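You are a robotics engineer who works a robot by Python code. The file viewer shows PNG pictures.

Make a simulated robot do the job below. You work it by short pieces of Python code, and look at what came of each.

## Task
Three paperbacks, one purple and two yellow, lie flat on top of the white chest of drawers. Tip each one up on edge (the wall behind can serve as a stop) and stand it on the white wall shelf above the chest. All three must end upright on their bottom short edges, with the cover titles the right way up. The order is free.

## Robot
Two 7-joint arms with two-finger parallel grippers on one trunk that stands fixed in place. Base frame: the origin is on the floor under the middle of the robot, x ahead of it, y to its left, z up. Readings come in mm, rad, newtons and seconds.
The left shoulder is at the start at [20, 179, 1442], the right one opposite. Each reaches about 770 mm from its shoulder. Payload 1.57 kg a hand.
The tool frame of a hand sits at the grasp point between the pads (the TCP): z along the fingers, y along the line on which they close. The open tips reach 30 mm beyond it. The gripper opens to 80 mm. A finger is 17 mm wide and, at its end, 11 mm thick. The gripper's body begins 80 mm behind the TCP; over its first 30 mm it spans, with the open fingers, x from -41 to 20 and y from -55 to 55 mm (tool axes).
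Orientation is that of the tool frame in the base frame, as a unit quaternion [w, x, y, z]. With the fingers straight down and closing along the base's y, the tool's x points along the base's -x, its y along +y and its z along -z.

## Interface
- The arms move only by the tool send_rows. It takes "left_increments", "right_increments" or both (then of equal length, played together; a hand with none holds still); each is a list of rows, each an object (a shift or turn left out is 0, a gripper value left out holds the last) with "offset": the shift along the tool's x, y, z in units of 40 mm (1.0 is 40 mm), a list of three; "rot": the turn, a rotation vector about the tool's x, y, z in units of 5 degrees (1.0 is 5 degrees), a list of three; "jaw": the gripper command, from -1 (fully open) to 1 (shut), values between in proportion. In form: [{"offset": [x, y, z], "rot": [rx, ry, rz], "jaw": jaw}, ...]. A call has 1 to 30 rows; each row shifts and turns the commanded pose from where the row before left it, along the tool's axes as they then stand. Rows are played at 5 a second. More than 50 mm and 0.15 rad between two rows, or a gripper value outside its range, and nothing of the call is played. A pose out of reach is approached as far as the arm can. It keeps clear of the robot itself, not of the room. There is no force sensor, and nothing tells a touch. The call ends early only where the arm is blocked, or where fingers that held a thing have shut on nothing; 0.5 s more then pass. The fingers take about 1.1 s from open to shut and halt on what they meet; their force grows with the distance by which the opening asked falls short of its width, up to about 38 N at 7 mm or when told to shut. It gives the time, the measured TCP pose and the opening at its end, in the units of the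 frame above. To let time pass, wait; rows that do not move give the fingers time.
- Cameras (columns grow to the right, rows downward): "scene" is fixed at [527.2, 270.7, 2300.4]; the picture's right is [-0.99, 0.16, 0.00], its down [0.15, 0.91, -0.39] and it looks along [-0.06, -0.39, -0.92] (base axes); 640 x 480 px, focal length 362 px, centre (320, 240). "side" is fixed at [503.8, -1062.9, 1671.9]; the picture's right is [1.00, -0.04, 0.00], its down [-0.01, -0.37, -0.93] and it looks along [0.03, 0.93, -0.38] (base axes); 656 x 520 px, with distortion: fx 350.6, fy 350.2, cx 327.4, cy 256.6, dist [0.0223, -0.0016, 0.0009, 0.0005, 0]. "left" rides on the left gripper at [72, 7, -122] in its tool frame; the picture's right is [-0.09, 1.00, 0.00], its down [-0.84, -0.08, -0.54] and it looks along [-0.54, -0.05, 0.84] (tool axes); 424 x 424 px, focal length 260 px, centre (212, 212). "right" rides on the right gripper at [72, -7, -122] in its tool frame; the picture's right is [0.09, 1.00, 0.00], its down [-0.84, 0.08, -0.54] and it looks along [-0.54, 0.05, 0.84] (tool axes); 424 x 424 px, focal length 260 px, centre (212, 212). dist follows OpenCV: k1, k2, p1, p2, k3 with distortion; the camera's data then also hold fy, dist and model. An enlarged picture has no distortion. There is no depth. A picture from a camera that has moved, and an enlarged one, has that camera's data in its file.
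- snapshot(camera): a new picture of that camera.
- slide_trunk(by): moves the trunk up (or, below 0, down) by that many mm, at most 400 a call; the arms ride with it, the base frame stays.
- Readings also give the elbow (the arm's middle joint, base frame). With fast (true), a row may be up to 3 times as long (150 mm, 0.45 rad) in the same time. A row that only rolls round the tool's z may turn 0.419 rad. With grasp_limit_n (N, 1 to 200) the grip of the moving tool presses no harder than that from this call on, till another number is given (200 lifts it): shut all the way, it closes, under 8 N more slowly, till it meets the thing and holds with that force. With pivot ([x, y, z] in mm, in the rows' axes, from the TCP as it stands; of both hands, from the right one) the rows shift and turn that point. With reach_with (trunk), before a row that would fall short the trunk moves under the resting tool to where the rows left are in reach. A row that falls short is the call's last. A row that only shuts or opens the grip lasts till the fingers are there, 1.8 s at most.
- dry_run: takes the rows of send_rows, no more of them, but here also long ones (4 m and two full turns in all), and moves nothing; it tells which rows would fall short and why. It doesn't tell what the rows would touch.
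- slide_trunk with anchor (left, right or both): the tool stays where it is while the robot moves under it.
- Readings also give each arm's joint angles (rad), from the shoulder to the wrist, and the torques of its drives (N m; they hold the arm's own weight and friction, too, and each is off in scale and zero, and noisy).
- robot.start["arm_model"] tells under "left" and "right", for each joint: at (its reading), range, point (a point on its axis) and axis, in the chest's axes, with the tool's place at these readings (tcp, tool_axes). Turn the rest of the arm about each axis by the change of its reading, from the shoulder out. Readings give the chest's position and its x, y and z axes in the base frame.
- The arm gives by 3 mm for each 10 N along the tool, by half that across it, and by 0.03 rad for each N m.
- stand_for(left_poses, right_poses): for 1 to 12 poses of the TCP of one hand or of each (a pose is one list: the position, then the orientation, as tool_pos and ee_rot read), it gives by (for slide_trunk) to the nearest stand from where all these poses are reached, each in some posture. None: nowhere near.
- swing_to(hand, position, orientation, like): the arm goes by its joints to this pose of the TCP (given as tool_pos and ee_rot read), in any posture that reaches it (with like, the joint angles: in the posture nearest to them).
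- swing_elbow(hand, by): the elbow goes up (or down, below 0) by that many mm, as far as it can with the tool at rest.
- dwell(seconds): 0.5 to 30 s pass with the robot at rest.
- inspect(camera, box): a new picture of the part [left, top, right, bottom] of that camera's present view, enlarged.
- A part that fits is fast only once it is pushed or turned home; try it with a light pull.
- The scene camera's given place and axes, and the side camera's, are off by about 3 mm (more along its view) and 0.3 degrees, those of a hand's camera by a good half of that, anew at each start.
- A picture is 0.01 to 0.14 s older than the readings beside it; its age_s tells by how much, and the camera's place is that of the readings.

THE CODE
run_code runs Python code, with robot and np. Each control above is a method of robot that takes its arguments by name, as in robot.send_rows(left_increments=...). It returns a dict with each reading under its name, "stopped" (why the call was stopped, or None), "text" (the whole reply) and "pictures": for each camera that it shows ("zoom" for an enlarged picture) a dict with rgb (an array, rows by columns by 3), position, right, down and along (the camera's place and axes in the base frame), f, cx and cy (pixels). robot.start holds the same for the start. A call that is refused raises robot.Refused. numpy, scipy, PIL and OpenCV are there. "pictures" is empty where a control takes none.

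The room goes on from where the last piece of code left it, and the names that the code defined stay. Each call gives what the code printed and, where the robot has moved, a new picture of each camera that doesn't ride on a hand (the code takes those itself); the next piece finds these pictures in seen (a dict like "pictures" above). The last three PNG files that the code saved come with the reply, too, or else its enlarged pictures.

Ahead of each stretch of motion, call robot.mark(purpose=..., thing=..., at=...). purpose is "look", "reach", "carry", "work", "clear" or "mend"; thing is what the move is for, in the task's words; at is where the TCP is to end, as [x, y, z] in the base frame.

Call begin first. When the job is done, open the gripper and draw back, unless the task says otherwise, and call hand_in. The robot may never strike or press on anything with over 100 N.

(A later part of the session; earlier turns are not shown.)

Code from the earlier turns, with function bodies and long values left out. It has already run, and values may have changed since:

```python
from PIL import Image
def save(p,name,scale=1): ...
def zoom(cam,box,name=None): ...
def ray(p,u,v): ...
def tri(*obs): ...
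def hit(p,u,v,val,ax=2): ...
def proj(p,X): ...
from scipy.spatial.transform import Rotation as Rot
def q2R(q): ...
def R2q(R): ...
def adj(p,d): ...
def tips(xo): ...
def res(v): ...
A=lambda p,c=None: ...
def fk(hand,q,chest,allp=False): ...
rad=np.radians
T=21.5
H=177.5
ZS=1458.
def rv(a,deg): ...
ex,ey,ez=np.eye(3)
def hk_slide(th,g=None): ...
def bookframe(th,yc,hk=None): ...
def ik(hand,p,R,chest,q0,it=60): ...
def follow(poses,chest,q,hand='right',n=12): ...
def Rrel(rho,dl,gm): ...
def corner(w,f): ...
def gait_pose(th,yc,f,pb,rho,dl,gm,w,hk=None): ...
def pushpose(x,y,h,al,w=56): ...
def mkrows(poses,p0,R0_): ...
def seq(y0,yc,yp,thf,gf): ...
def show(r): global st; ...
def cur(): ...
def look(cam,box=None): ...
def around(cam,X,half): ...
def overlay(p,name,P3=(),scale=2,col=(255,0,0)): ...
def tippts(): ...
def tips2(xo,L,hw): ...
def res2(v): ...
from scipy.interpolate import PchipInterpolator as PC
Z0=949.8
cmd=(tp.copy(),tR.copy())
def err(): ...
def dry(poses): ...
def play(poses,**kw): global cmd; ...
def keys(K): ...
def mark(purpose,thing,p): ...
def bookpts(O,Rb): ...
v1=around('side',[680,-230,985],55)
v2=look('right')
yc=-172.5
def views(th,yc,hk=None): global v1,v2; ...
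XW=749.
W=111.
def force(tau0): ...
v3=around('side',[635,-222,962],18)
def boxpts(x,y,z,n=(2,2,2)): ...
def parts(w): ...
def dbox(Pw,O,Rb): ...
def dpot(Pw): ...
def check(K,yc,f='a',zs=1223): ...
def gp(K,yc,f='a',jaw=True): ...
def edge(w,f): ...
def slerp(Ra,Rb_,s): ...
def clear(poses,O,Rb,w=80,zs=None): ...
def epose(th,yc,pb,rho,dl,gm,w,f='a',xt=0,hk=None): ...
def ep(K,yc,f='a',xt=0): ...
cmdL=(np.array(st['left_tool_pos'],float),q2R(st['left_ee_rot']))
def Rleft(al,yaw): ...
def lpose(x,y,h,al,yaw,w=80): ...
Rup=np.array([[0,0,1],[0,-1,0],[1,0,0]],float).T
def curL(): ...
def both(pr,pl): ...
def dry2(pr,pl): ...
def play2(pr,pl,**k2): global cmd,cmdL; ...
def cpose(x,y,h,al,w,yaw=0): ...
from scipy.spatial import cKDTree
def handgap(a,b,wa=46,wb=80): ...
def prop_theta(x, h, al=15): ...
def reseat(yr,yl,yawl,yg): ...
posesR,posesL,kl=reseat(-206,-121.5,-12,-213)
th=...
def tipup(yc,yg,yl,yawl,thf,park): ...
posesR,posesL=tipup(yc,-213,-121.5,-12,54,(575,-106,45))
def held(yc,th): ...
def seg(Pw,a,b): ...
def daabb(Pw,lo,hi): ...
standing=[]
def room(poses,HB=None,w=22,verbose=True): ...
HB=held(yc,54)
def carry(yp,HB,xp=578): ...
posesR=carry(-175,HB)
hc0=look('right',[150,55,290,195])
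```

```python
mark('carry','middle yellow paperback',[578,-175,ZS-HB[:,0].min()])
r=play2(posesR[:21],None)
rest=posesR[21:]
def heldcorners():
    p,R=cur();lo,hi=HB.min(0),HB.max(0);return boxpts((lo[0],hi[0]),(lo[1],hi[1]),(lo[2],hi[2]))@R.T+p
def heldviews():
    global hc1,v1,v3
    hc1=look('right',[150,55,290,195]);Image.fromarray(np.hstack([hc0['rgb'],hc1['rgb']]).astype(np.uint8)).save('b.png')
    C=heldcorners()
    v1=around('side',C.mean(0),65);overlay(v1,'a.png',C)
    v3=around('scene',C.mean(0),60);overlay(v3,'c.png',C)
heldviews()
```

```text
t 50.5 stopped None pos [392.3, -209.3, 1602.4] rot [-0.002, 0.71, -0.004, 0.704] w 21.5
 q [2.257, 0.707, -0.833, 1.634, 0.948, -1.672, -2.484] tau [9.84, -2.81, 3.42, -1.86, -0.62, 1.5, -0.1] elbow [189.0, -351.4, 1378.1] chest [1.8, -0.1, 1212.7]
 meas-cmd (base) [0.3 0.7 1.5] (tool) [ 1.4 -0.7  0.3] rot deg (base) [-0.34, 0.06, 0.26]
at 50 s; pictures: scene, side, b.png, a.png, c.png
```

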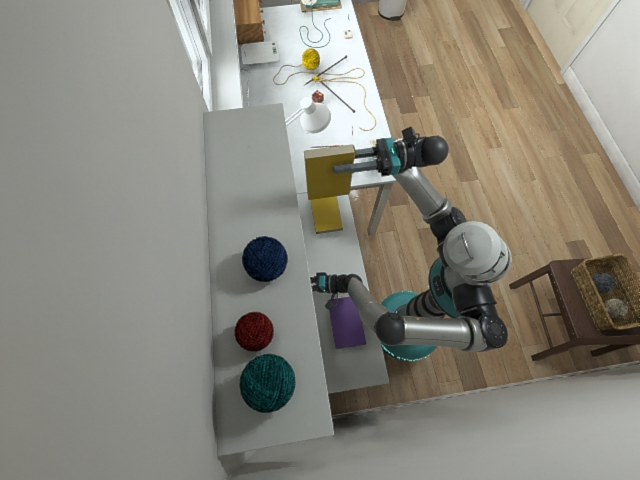

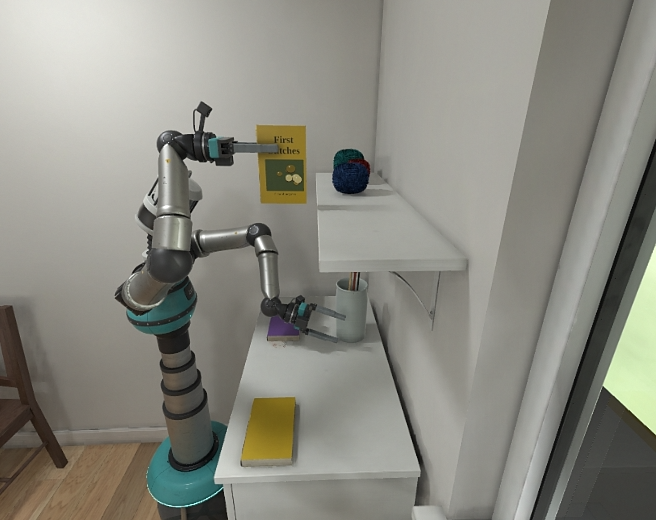

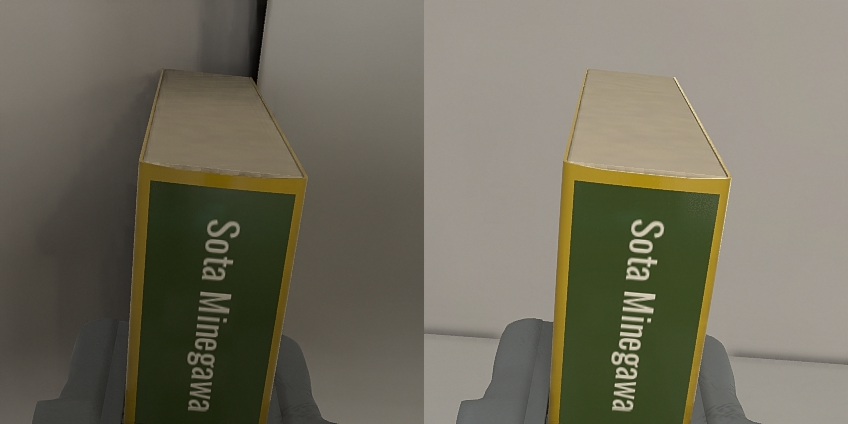

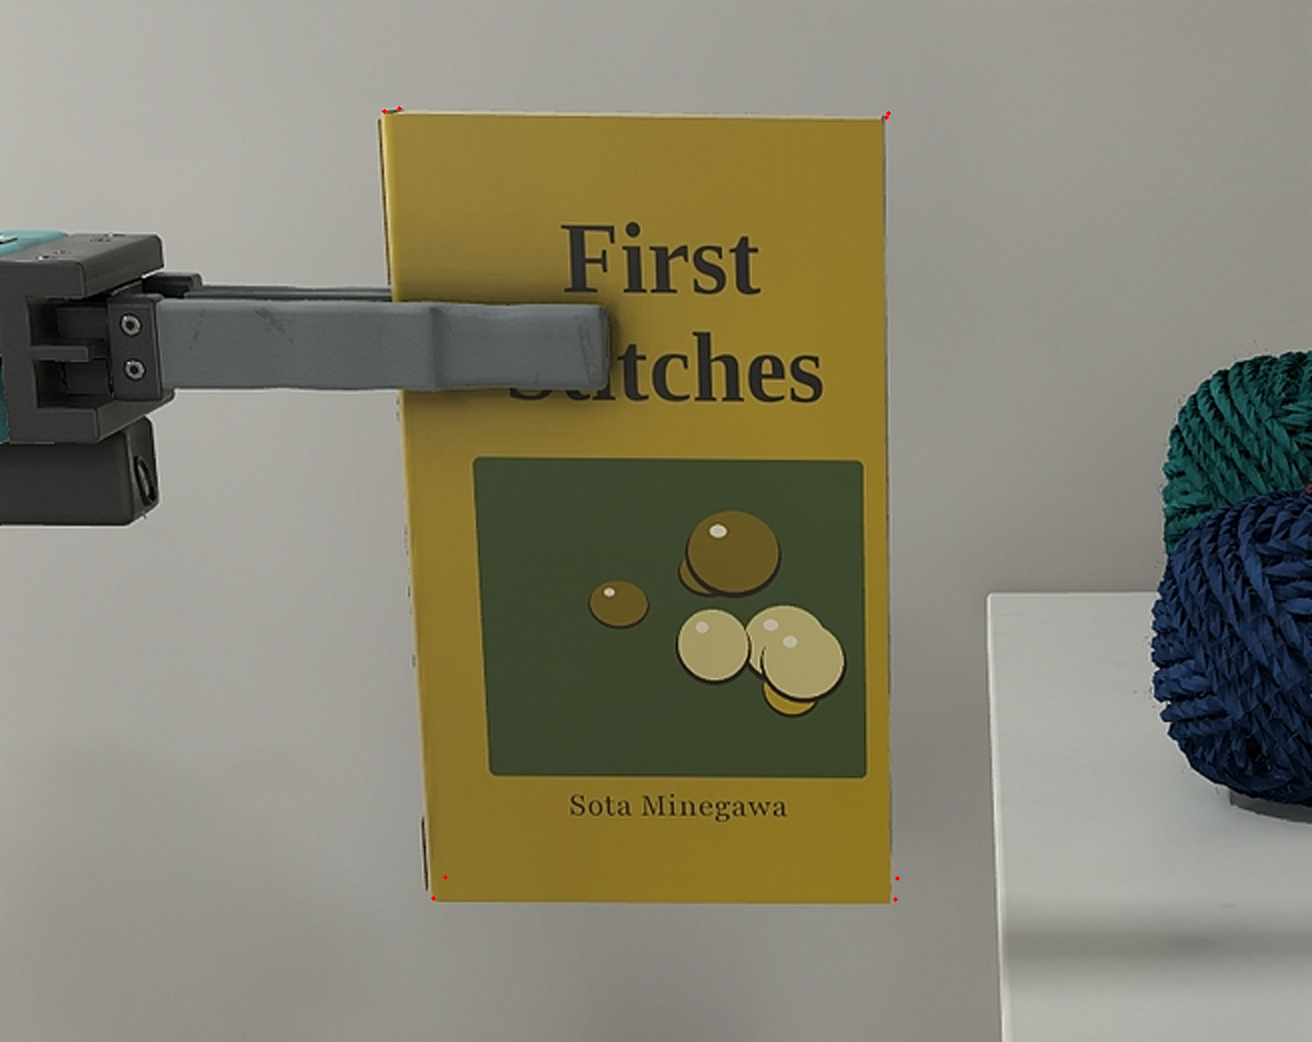

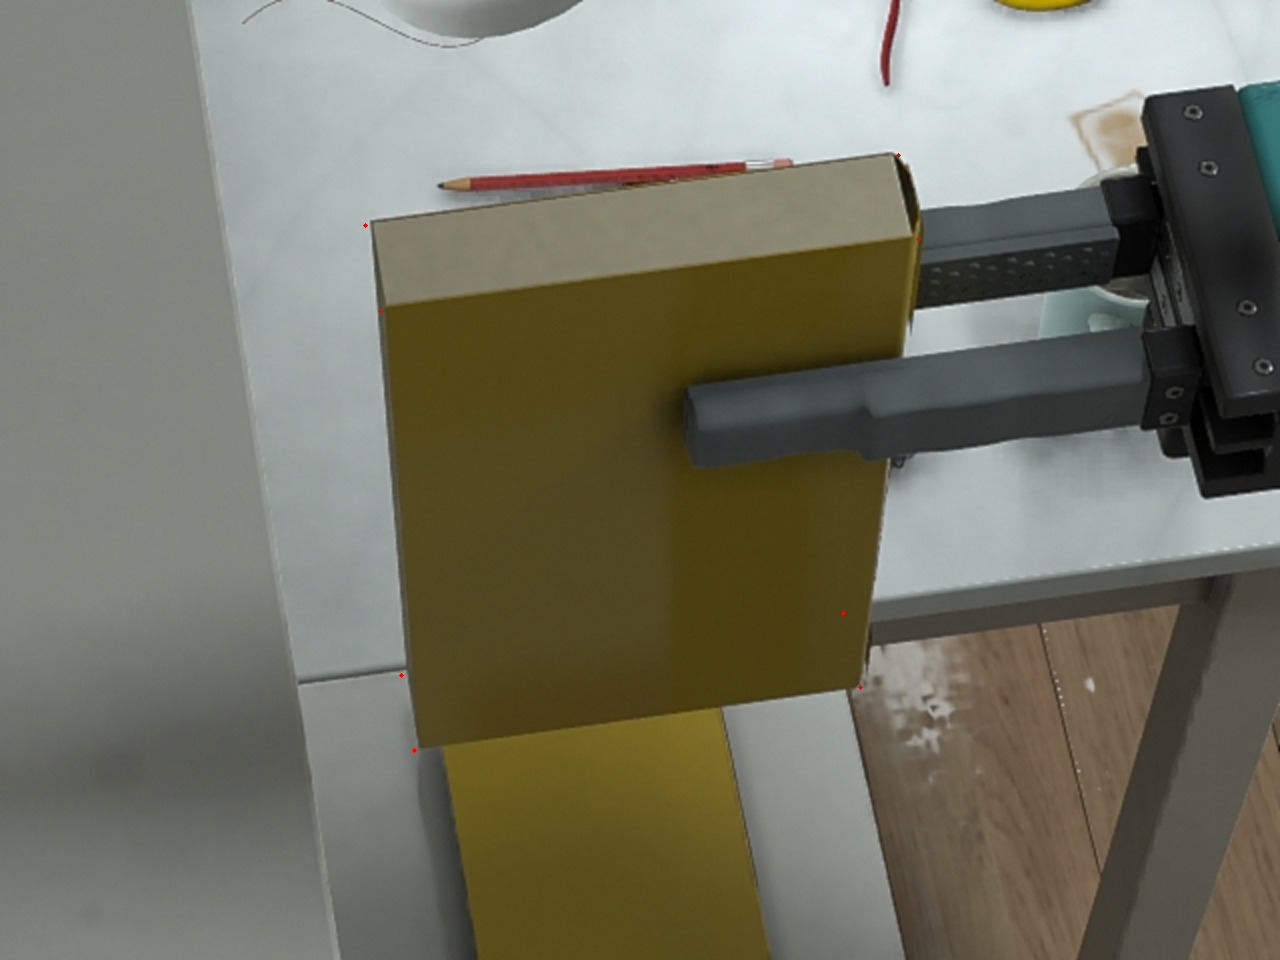

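```python
zb=ZS-HB[:,0].min()
def setdown(xp,yp,zb): return [(np.array([xp,yp,zb+d]),Rup) for d in(5.5,1.8,-0.5)]
r=play2(rest+setdown(578,-175,zb),None)
heldviews()
```

```text
t 52.8 stopped None pos [576.8, -175.1, 1589.5] rot [0.001, 0.705, 0.0, 0.709] w 21.5
 q [2.112, 0.424, -0.963, 1.072, 0.733, -1.189, -2.623] tau [12.66, -1.18, 3.09, 0.08, -0.2, 0.35, -0.04] elbow [246.8, -280.5, 1367.9] chest [0.6, 0.8, 1213.0]
 meas-cmd (base) [-1.2 -0.1  3. ] (tool) [ 3.   0.1 -1.2] rot deg (base) [-0.08, -0.32, -0.08]
at 53 s; pictures: scene, side, b.png, a.png, c.png
```

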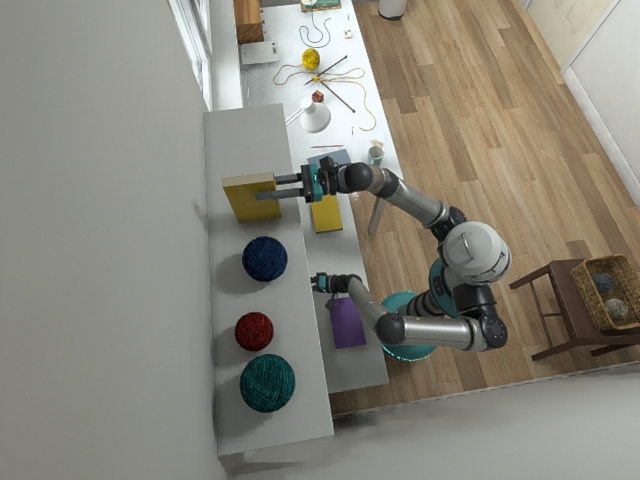

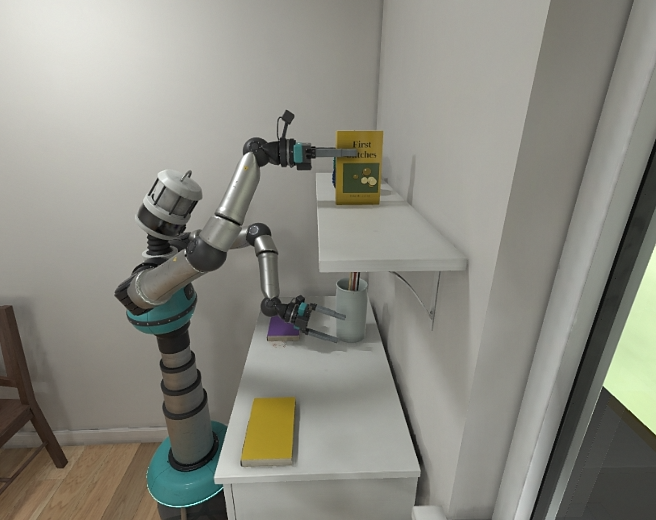

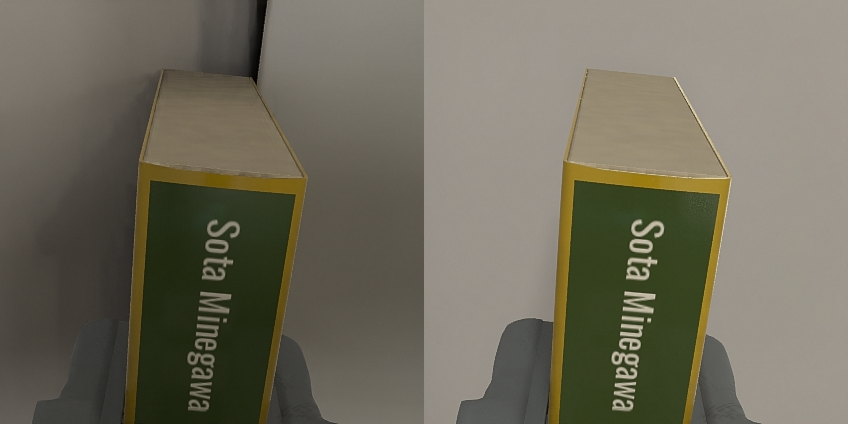

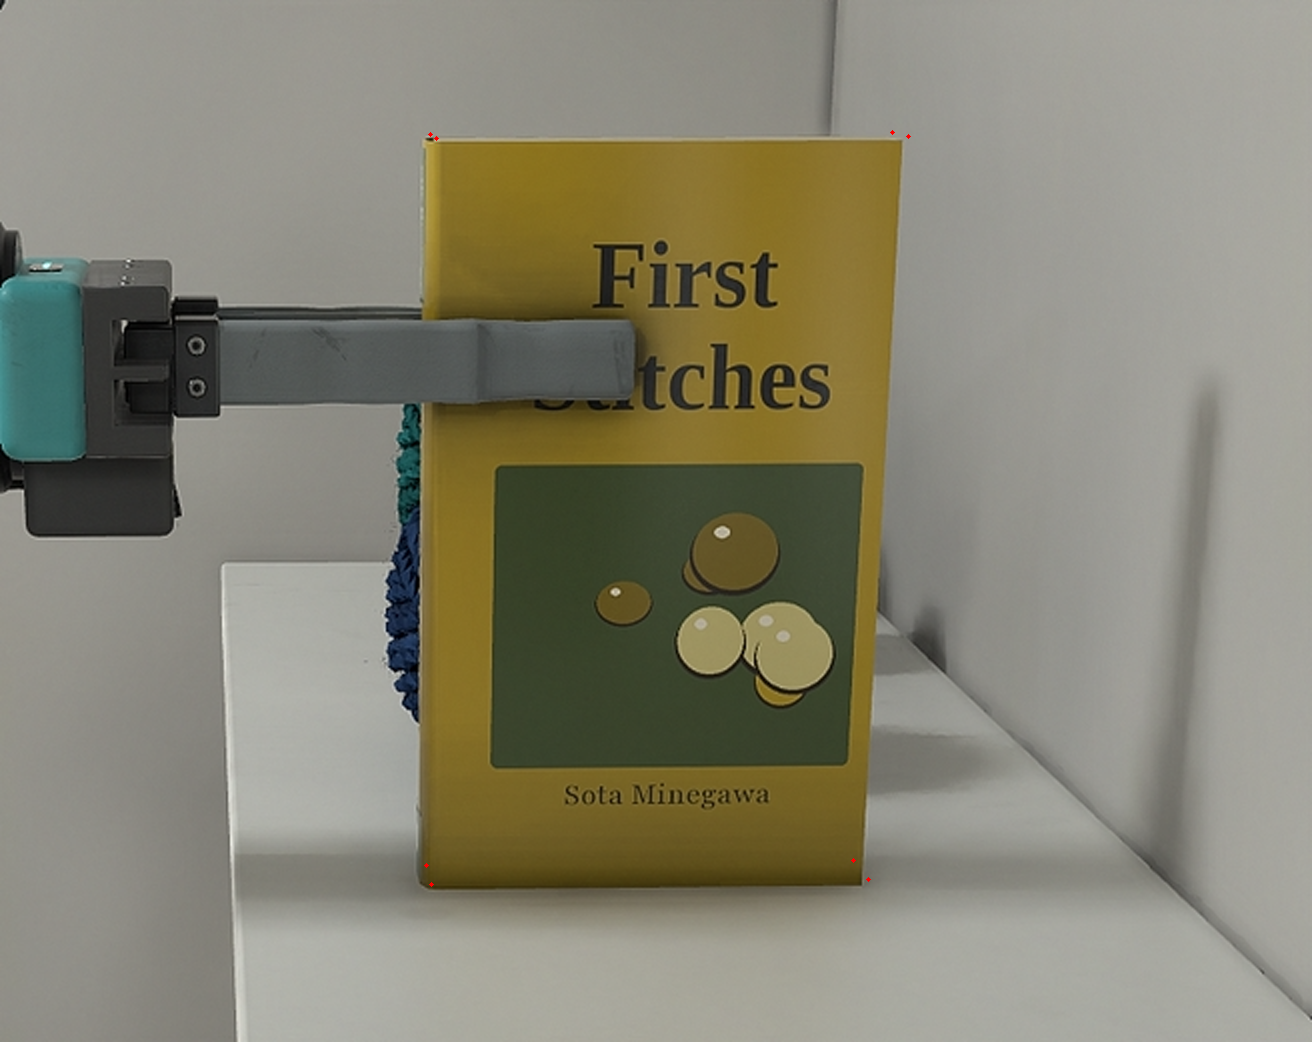

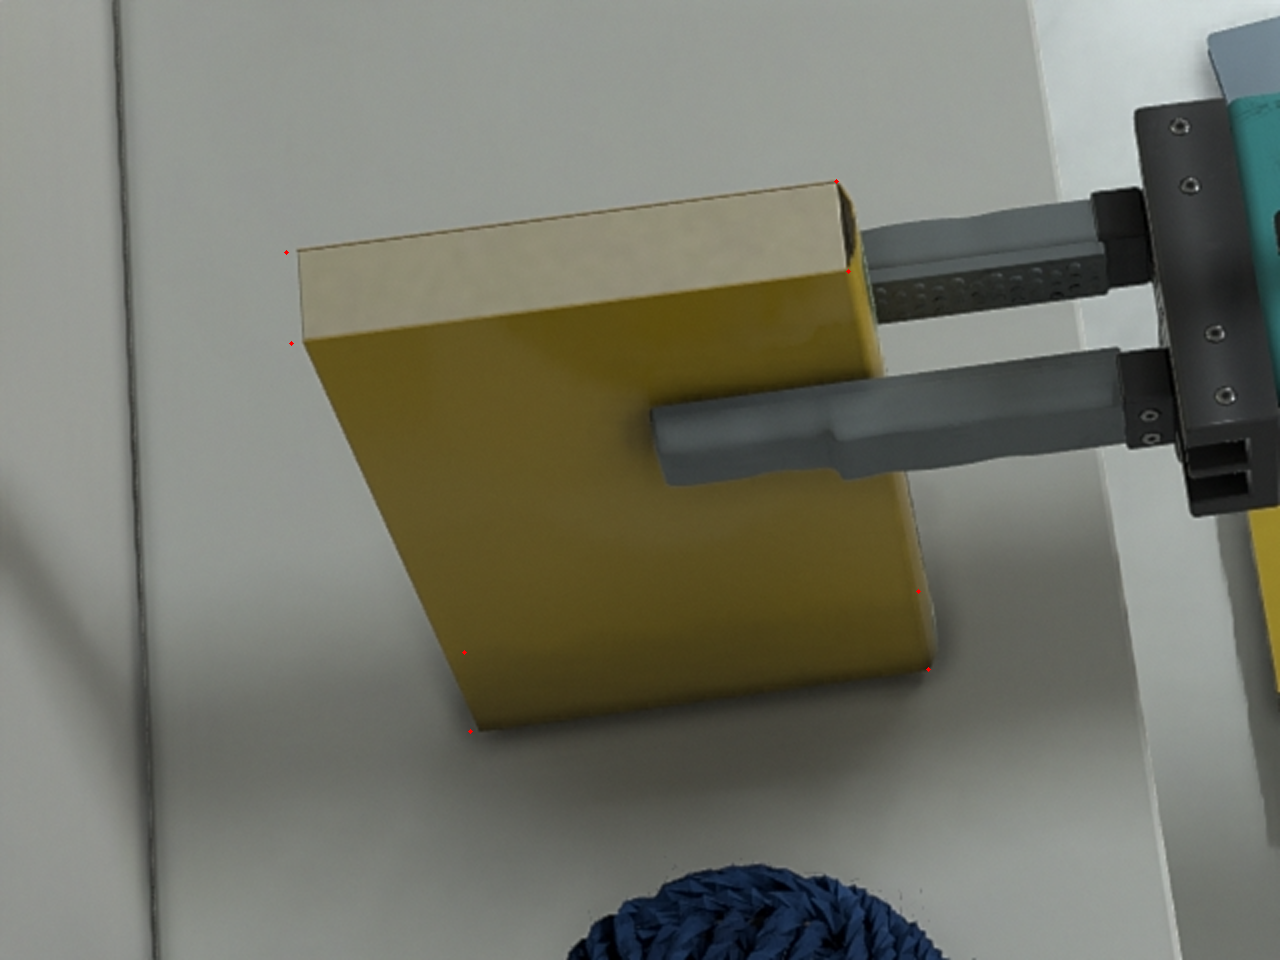

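```python
def release(back=(4,22,56,92)):
    p,R=cmd
    return [(p+[0,0,.5],R,20),(p+[0,0,1],R,30),(p+[0,0,1],R,46),(p+[0,0,1],R,46)]+[(p+[-d,0,1],R,46) for d in back]
def descend(p0,xs,ys,al=68,yaw=0):
    pe,Re,_=cpose(xs-8,ys,12,al,46,yaw)
    K=[[0,*p0,0],[2,p0[0]-62,p0[1]-22,p0[2]-25,.08],[6,368,min(-300,(p0[1]+ys)/2),1420,.33],[12,338,min(ys+22,-290),1170,.72],[16,pe[0]-8,ys-4,pe[2]+38,.96],[18,pe[0]-5,ys-2,pe[2]+6,1],[19,*pe,1]]
    return [(k[:3],slerp(Rup,Re,k[3]),46) for k in keys(K)]
standing.append(([556,-186,1458],[668,-164,1636]))
rel=release();dn=descend(rel[-1][0],333.5,-464.5)
room(rel[5:]+dn,None,46,False)
if dry2(rel+dn,None):
    mark('clear','middle yellow paperback',rel[-1][0]);r=play2(rel,None)
    if r['stopped'] is None:
        mark('reach','right yellow paperback',dn[-1][0]);r=play2(dn,None)
def flatpts(cx,cy,yaw=0): return [np.array([cx,cy,Z0+T])+rv(ez,yaw)@[a*W/2,b*H/2,0] for a in(-1,1) for b in(-1,1)]
v1=around('side',[380,-430,970],70);overlay(v1,'a.png',flatpts(389.7,-419.6)+tippts())
v2=look('right');overlay(v2,'b.png',flatpts(389.7,-419.6)+tippts())
```

```text
min: shelf   93 pot  326 wall  163 left  295 bracket  218 yarn   70 books   12 reach  304
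right_increments 27 max step 55.9 7.55
dry: every row is in reach
t 55.1 stopped None pos [485.0, -174.9, 1588.1] rot [-0.001, 0.707, -0.001, 0.707] w 45.6
 q [2.162, 0.586, -0.948, 1.463, 0.812, -1.45, -2.475] tau [12.48, -2.52, 3.71, -1.64, -0.37, 0.78, -0.11] elbow [221.9, -320.9, 1371.7] chest [-0.3, 0.3, 1213.1]
 meas-cmd (base) [-1.   0.1  0.6] (tool) [ 0.6 -0.1 -1. ] rot deg (base) [0.16, -0.0, 0.0]
Traceback (most recent call last):
  File "code44", line 15, in <module>
    mark('reach','right yellow paperback',dn[-1][0]);r=play2(dn,None)
                                                       ~~~~~^^^^^^^^^
  File "code36", line 14, in play2
    r=robot.send_rows(**both(pr,pl),**k2)
Refused: row 4 steps farther than a row can; nothing moved
at 55 s; pictures: scene, side
```

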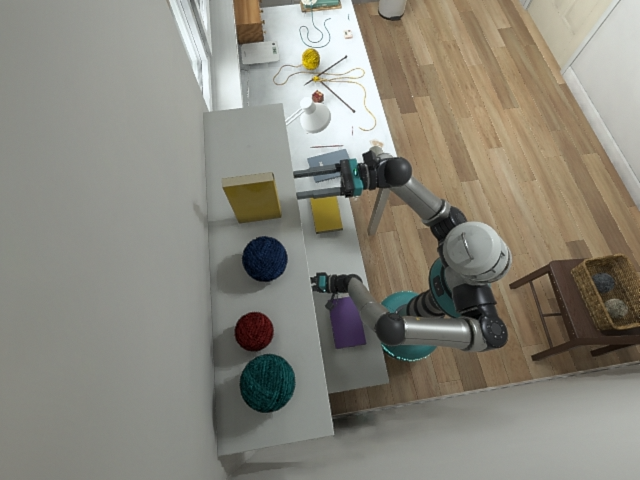

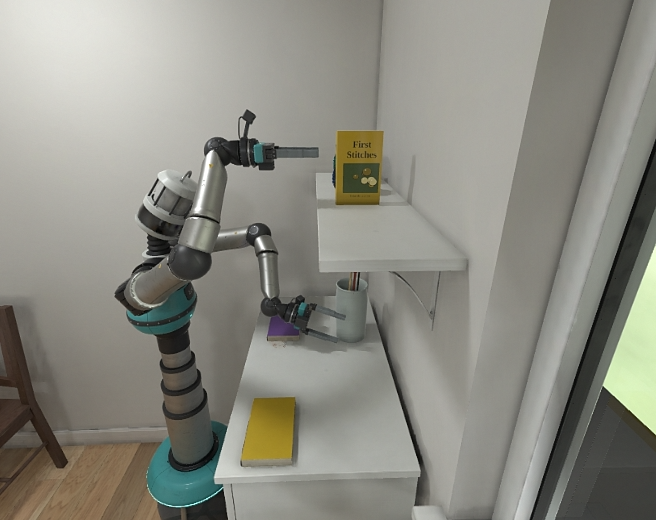

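```python
def retime(fn,dmax=45.,amax=7.6,d0=14.,d1=6.,acc=7.):
    s=np.linspace(0,1,801);P=[fn(x) for x in s]
    ds=[max(np.linalg.norm(b[0]-a[0]),np.degrees(Rot.from_matrix(a[1].T@b[1]).magnitude())*dmax/amax,1e-6) for a,b in zip(P,P[1:])]
    L=np.r_[0,np.cumsum(ds)];Lm=(L[1:]+L[:-1])/2
    v=np.minimum(dmax,np.minimum(np.sqrt(d0**2+2*acc*1.6*Lm),np.sqrt(d1**2+2*acc*(L[-1]-Lm))))
    t=np.r_[0,np.cumsum(ds/v)];n=int(np.ceil(t[-1]))
    return [fn(x) for x in np.interp(np.arange(1,n+1)*t[-1]/n,t,s)]
def spline(K,Ra,Rb_,w):
    K=np.array(K,float);f=PC(K[:,0]/K[-1,0],K[:,1:])
    return lambda s:(f(s)[:3],slerp(Ra,Rb_,f(s)[3]),w)
def descend(p0,xs,ys,al=68,dy=-5):
    pe,Re,_=cpose(xs-7,ys+dy,12,al,46)
    K=[[0,*p0,0],[2,p0[0]-55,p0[1]-26,p0[2]-35,.09],[6,372,min(-300,(p0[1]+ys)/2),1410,.35],[12,338,min(ys+22,-290),1170,.73],[16,pe[0]-7,pe[1]-1,pe[2]+38,.96],[19,*pe,1]]
    return retime(spline(K,Rup,Re,46))
y0=-460.;tf=np.tan(rad(36))
dn=descend(cmd[0],333.8,y0)
pu=[cpose(x,y0+(x-333.8)*tf,12,68,46) for x in(334,345,361,380,396,404)]
room(dn+pu,None,46,False)
if dry2(dn+pu,None):
    mark('reach','right yellow paperback',dn[-1][0]);r=play2(dn,None)
    if r['stopped'] is None and np.linalg.norm(cur()[0]-cmd[0])<4:
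        mark('work','right yellow paperback',cpose(638,-239,12,66,46)[0]);r=play2(pu,None)
FP=flatpts(389.7+70,-419.6+70*tf)
v1=around('side',[450,-400,970],70);overlay(v1,'a.png',FP+tippts())
v2=look('right');overlay(v2,'b.png',FP+tippts())
```

```text
min: shelf   83 pot  317 wall  249 left  244 bracket  217 yarn  107 books   57 reach  304
right_increments 26 max step 43.8 7.4
dry: every row is in reach
t 59.4 stopped None pos [336.6, -465.7, 996.9] rot [-0.133, 0.695, -0.694, 0.134] w 45.6
 q [1.433, 1.777, -1.525, 1.901, 1.515, -1.1, -1.431] tau [4.38, 1.19, 6.64, -0.16, -0.16, 0.45, -0.04] elbow [-8.7, -472.5, 1218.0] chest [-0.3, 0.3, 1213.2]
 meas-cmd (base) [-0.3 -1.  -1.3] (tool) [1.  0.8 1.1] rot deg (base) [-0.09, 0.24, 0.06]
t 61.0 stopped None pos [411.6, -407.8, 1000.3] rot [-0.132, 0.695, -0.694, 0.135] w 45.7
 q [1.421, 1.492, -1.473, 1.819, 1.414, -1.166, -1.215] tau [8.05, 1.21, 6.79, 0.17, -0.13, 0.7, -0.05] elbow [68.9, -466.2, 1207.4] chest [-0.4, 0.3, 1213.2]
 meas-cmd (base) [-2.5  0.9  2.1] (tool) [-0.9  1.5 -2.8] rot deg (base) [-0.25, 0.24, 0.03]
Traceback (most recent call last):
  File "code45", line 24, in <module>
    FP=flatpts(389.7+70,-419.6+70*tf)
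       ^^^^^^^
NameError: name 'flatpts' is not defined
at 61 s; pictures: scene, side
```

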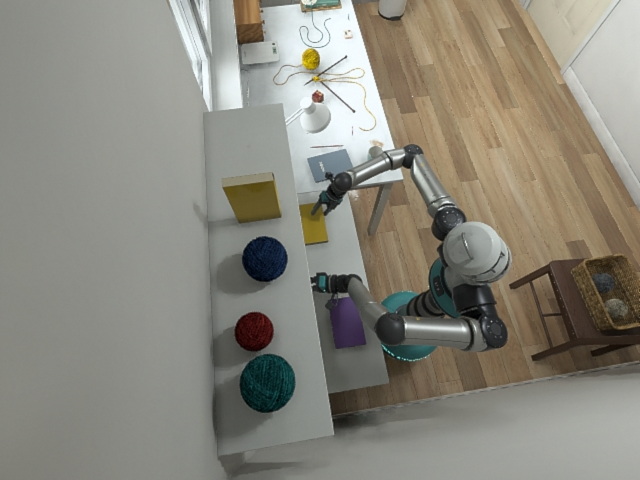

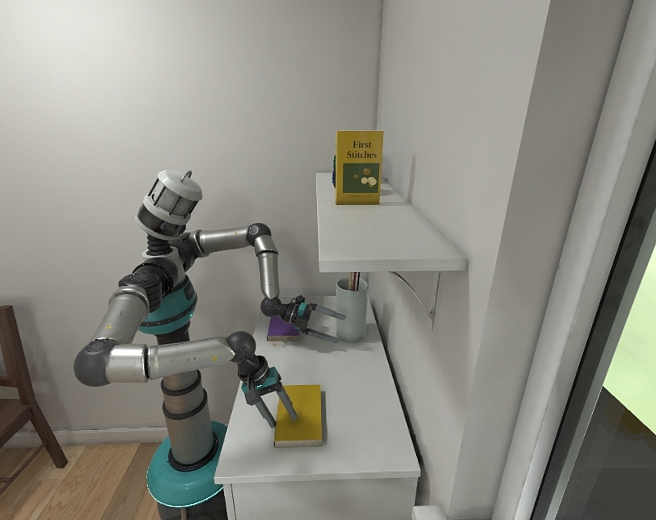

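```python
def flatpts(cx,cy,yaw=0): return [np.array([cx,cy,Z0+T])+rv(ez,yaw)@[a*W/2,b*H/2,0] for a in(-1,1) for b in(-1,1)]
FP=flatpts(389.7+70,-419.6+70*tf)
v1=around('side',[450,-400,970],70);overlay(v1,'a.png',FP+tippts())
v2=look('right');overlay(v2,'b.png',FP+tippts())
```

```text
at 61 s; pictures: a.png, b.png
```

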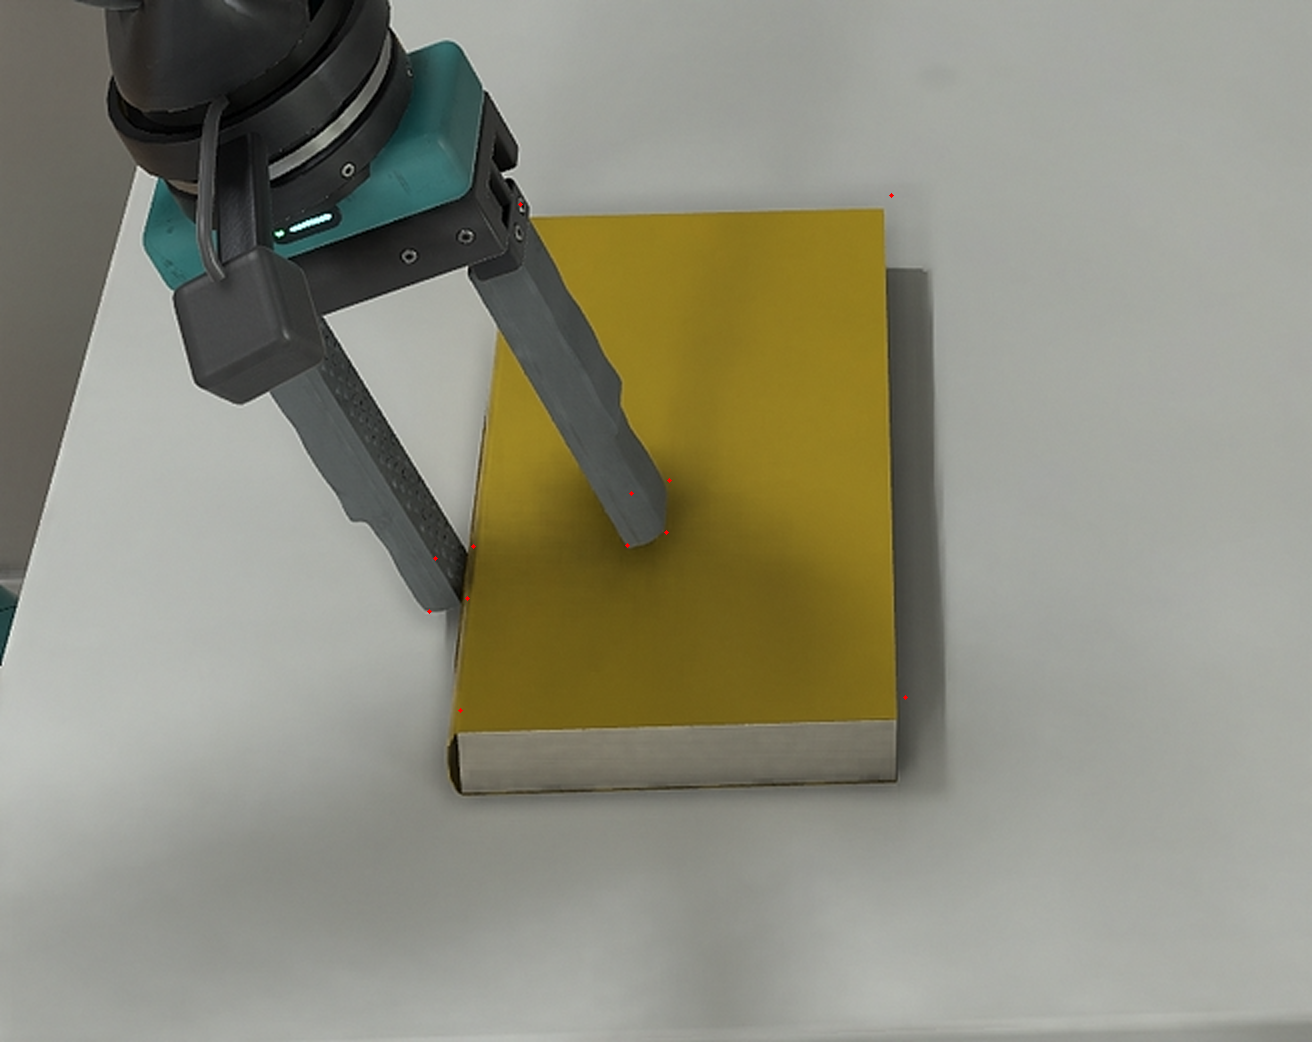

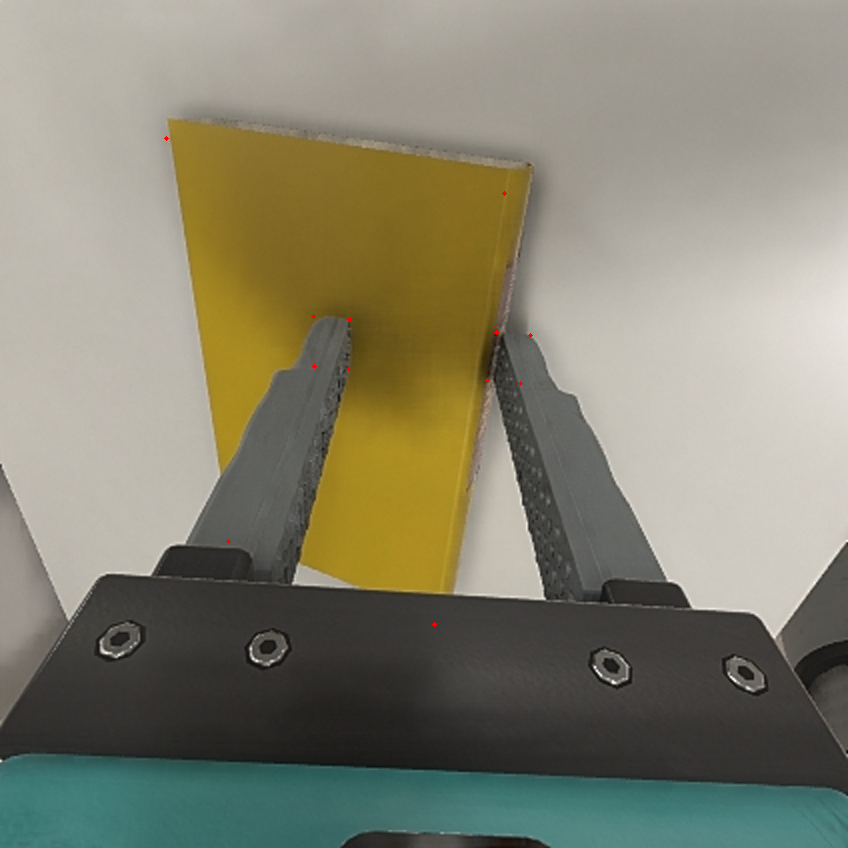

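```python
c=[hit(v1,u/2,v/2,Z0+T) for u,v in[(896,719),(883,209),(458,733)]];print(c)
cy=(c[0][1]+c[1][1])/2
e0=cmd[0]+cmd[1]@edge(46,'a');print(e0,cy)
tf=np.tan(rad(33));yr=e0[1]+(638-e0[0])*tf;ycp=cy+(749-c[0][0])*tf;print(yr,ycp)
xs=keys([[0,404],[1,412],[3,452],[9,600],[11,630],[12,637]])[:,0]
posesR=[cpose(x,e0[1]+(x-404)*tf,12,68-2.5*(x-404)/233,46) for x in xs]
yl=yr+86;yawl=-20
KL=[[0,575,-106,45,15,-12],[5,575,-106,45,15,-12],[12,606,yl+8,26,15,yawl]]
posesL=[lpose(*k) for k in keys(KL)]
def lift(yr,yl,yawl,al=65.5):
    K=[[0,637,yr-.6,12,al,46],[1,645,yr,12.5,al,46],[2,648,yr,16,al,46],[4,648.5,yr,29,al,46],[5,649,yr,34,al,46]]
    e=cmdL[0]+cmdL[1]@edge(80,'b')
    KL=[[0,606,yl+8,26,15,yawl],[3,622,yl+2,16,15,yawl],[5,628,yl,14,15,yawl]]
    return [cpose(*k) for k in keys(K)],[lpose(*k) for k in keys(KL)]
a2,b2=lift(yr,yl,yawl);a3,b3,_=reseat(yr,yl,yawl,yr-7)
print('hand gap',[round(handgap(a,b)) for a,b in zip(posesR+a2+a3,posesL+b2+b3)])
if dry2(posesR+a2+a3[1::2],posesL+b2+b3[1::2]):
    r=play2(posesR,posesL);tau_free=np.array(st['right_joint torques'])
    views(0,ycp)
```

```text
[array([ 512.7, -463.8,  971.3]), array([ 512.7, -285.8,  971.3]), array([ 404.3, -464.1,  971.3])]
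[ 404.  -409.   961.8] -374.80959761936975
-257.0353377258062 -221.36981899086533
hand gap [237, 224, 208, 192, 175, 155, 136, 116, 98, 77, 57, 40, 38, 40, 43, 44, 45, 40, 33, 29, 29, 27, 29, 30, 32, 33, 34, 36, 32, 31, 33, 33, 33]
right_increments 25 max step 32.2 9.65
left_increments 25 max step 21.1 1.77
dry: every row is in reach
t 64.1 stopped None pos [645.4, -256.4, 997.8] rot [-0.149, 0.693, -0.689, 0.149] w 45.6
 q [1.497, 0.485, -1.473, 0.716, 1.381, -1.15, -1.326] tau [18.96, 0.33, 4.14, 0.51, -0.13, 0.51, -0.04] elbow [291.2, -292.4, 1193.8] chest [-0.6, -0.1, 1211.6]
 meas-cmd (base) [-0.1  1.  -0.8] (tool) [-1.   0.4  0.7] rot deg (base) [-0.07, 0.16, 0.32]
 L [588.5, -156.8, 1022.1] err [ 0.1  0.1 -0.1] [ 0.1 -0.1  0.2] w 80.0 q [1.82, -0.279, -2.508, 1.292, -2.861, 0.85, -2.274] tau [13.08, 2.98, 2.86, -3.44, -0.44, 0.93, -0.12] elbow [292.5, 86.0, 1255.8]
at 64 s; pictures: scene, side, a.png, b.png
```

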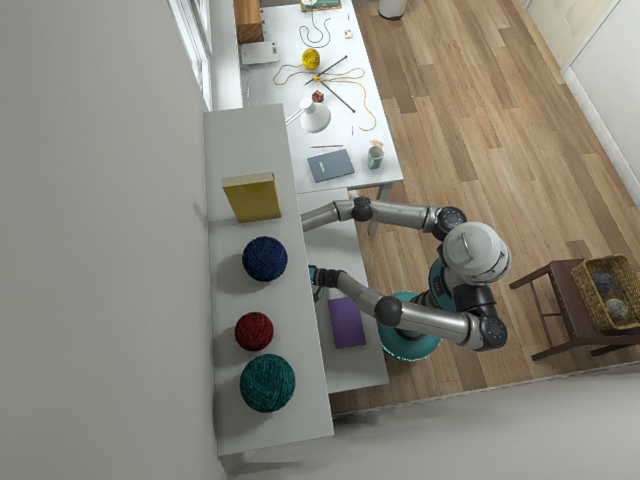

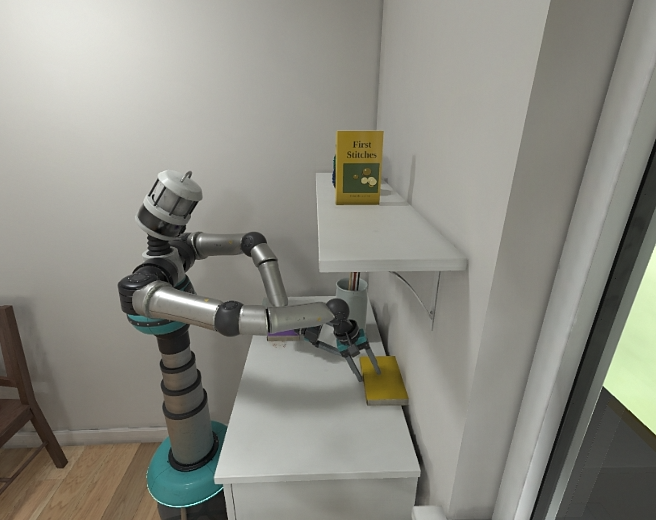

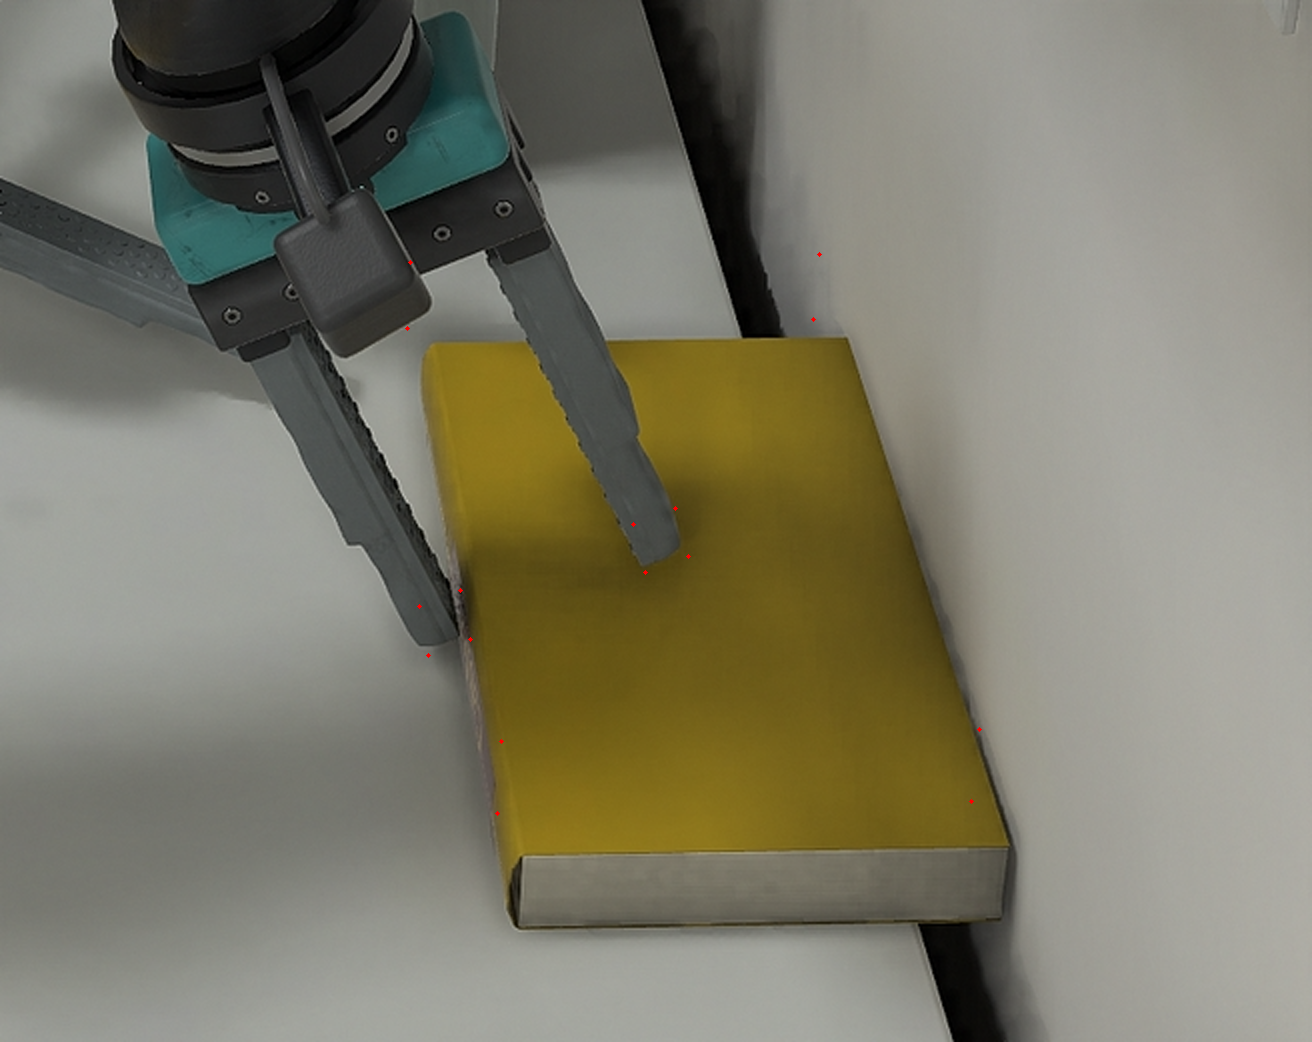

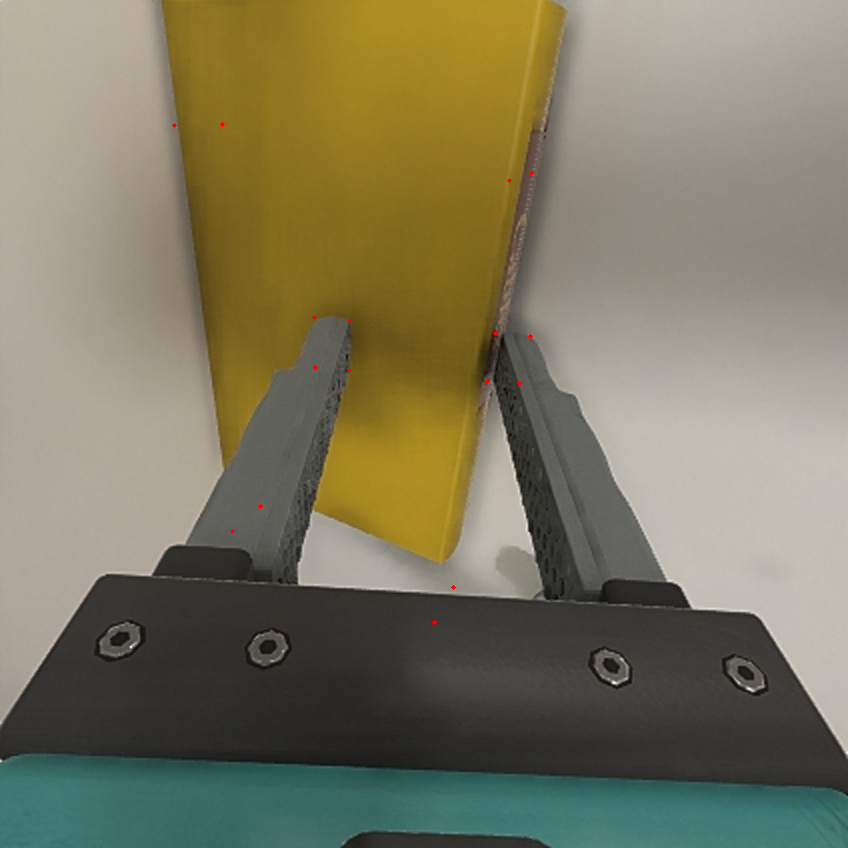

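```python
c=[hit(v1,u/2,v/2,Z0+T) for u,v in[(1008,846),(847,338),(522,856)]];print(c)
yc=(c[0][1]+c[1][1])/2;print(yc)
def lift(yr,yl,yawl,l0,al=65.5):
    K=[[0,637,yr,12,al,46],[1,645,yr,12.5,al,46],[2,648,yr,16,al,46],[4,648.5,yr,29,al,46],[5,649,yr,34,al,46]]
    KL=[[0,*l0],[3,620,yl+5,17,15,yawl],[5,628,yl,14,15,yawl]]
    return [cpose(*k) for k in keys(K)],[lpose(*k) for k in keys(KL)]
l0=(606,yl+8,26,15,-20);yl=-181;yawl=-20;yg=-278
a2,b2=lift(yr,yl,yawl,l0);a3,b3,_=reseat(yr,yl,yawl,yg)
print('hand gap',[round(handgap(a,b)) for a,b in zip(a2+a3,b2+b3)])
if dry2(a2+a3,b2+b3):
    mark('work','right yellow paperback',a2[-1][0])
    r=play2(a2,b2);force(tau_free)
    views(10.5,yc,T)
    vl=robot.snapshot(camera='left')['pictures']['left'];save(vl,'c.png',2)
```

```text
[array([ 746.6, -346.2,  971.3]), array([ 748.9, -168.4,  971.3]), array([ 637.7, -345.4,  971.3])]
-257.26303732344934
hand gap [35, 34, 36, 36, 36, 33, 26, 21, 21, 19, 22, 27, 32, 35, 38, 40, 36, 35, 37, 37, 37]
right_increments 21 max step 13.6 5.65
left_increments 21 max step 12.6 0.0
dry: every row is in reach
t 65.6 stopped None pos [648.4, -257.9, 1019.1] rot [0.14, -0.693, 0.694, -0.138] w 47.8
 q [1.543, 0.386, -1.447, 0.51, 1.412, -1.215, -1.442] tau [23.74, -1.42, 4.49, 0.44, -0.58, 5.04, -0.09] elbow [300.4, -265.7, 1208.3] chest [-2.4, 0.7, 1211.4]
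 meas-cmd (base) [-9.1 -1.2 -1.5] (tool) [ 1.2  8.9 -2.4] rot deg (base) [0.18, 1.83, -0.04]
 L [608.1, -175.1, 1010.5] err [-2.3 -0.2  0.3] [ 0.1 -0.2  0.1] w 80.0 q [1.684, -0.311, -2.461, 1.054, -2.861, 0.756, -2.398] tau [13.21, 0.49, 2.79, -4.03, -0.47, 0.71, -0.07] elbow [291.5, 75.4, 1223.7]
force on book [21.   0.2 -1.6] dtau [4.78, -1.75, 0.35, -0.07, -0.45, 4.53, -0.05] fit [3.62, -1.62, 1.47, 0.26, -0.51, 4.47, 0.15]
at 66 s; pictures: scene, side, a.png, b.png, c.png
```

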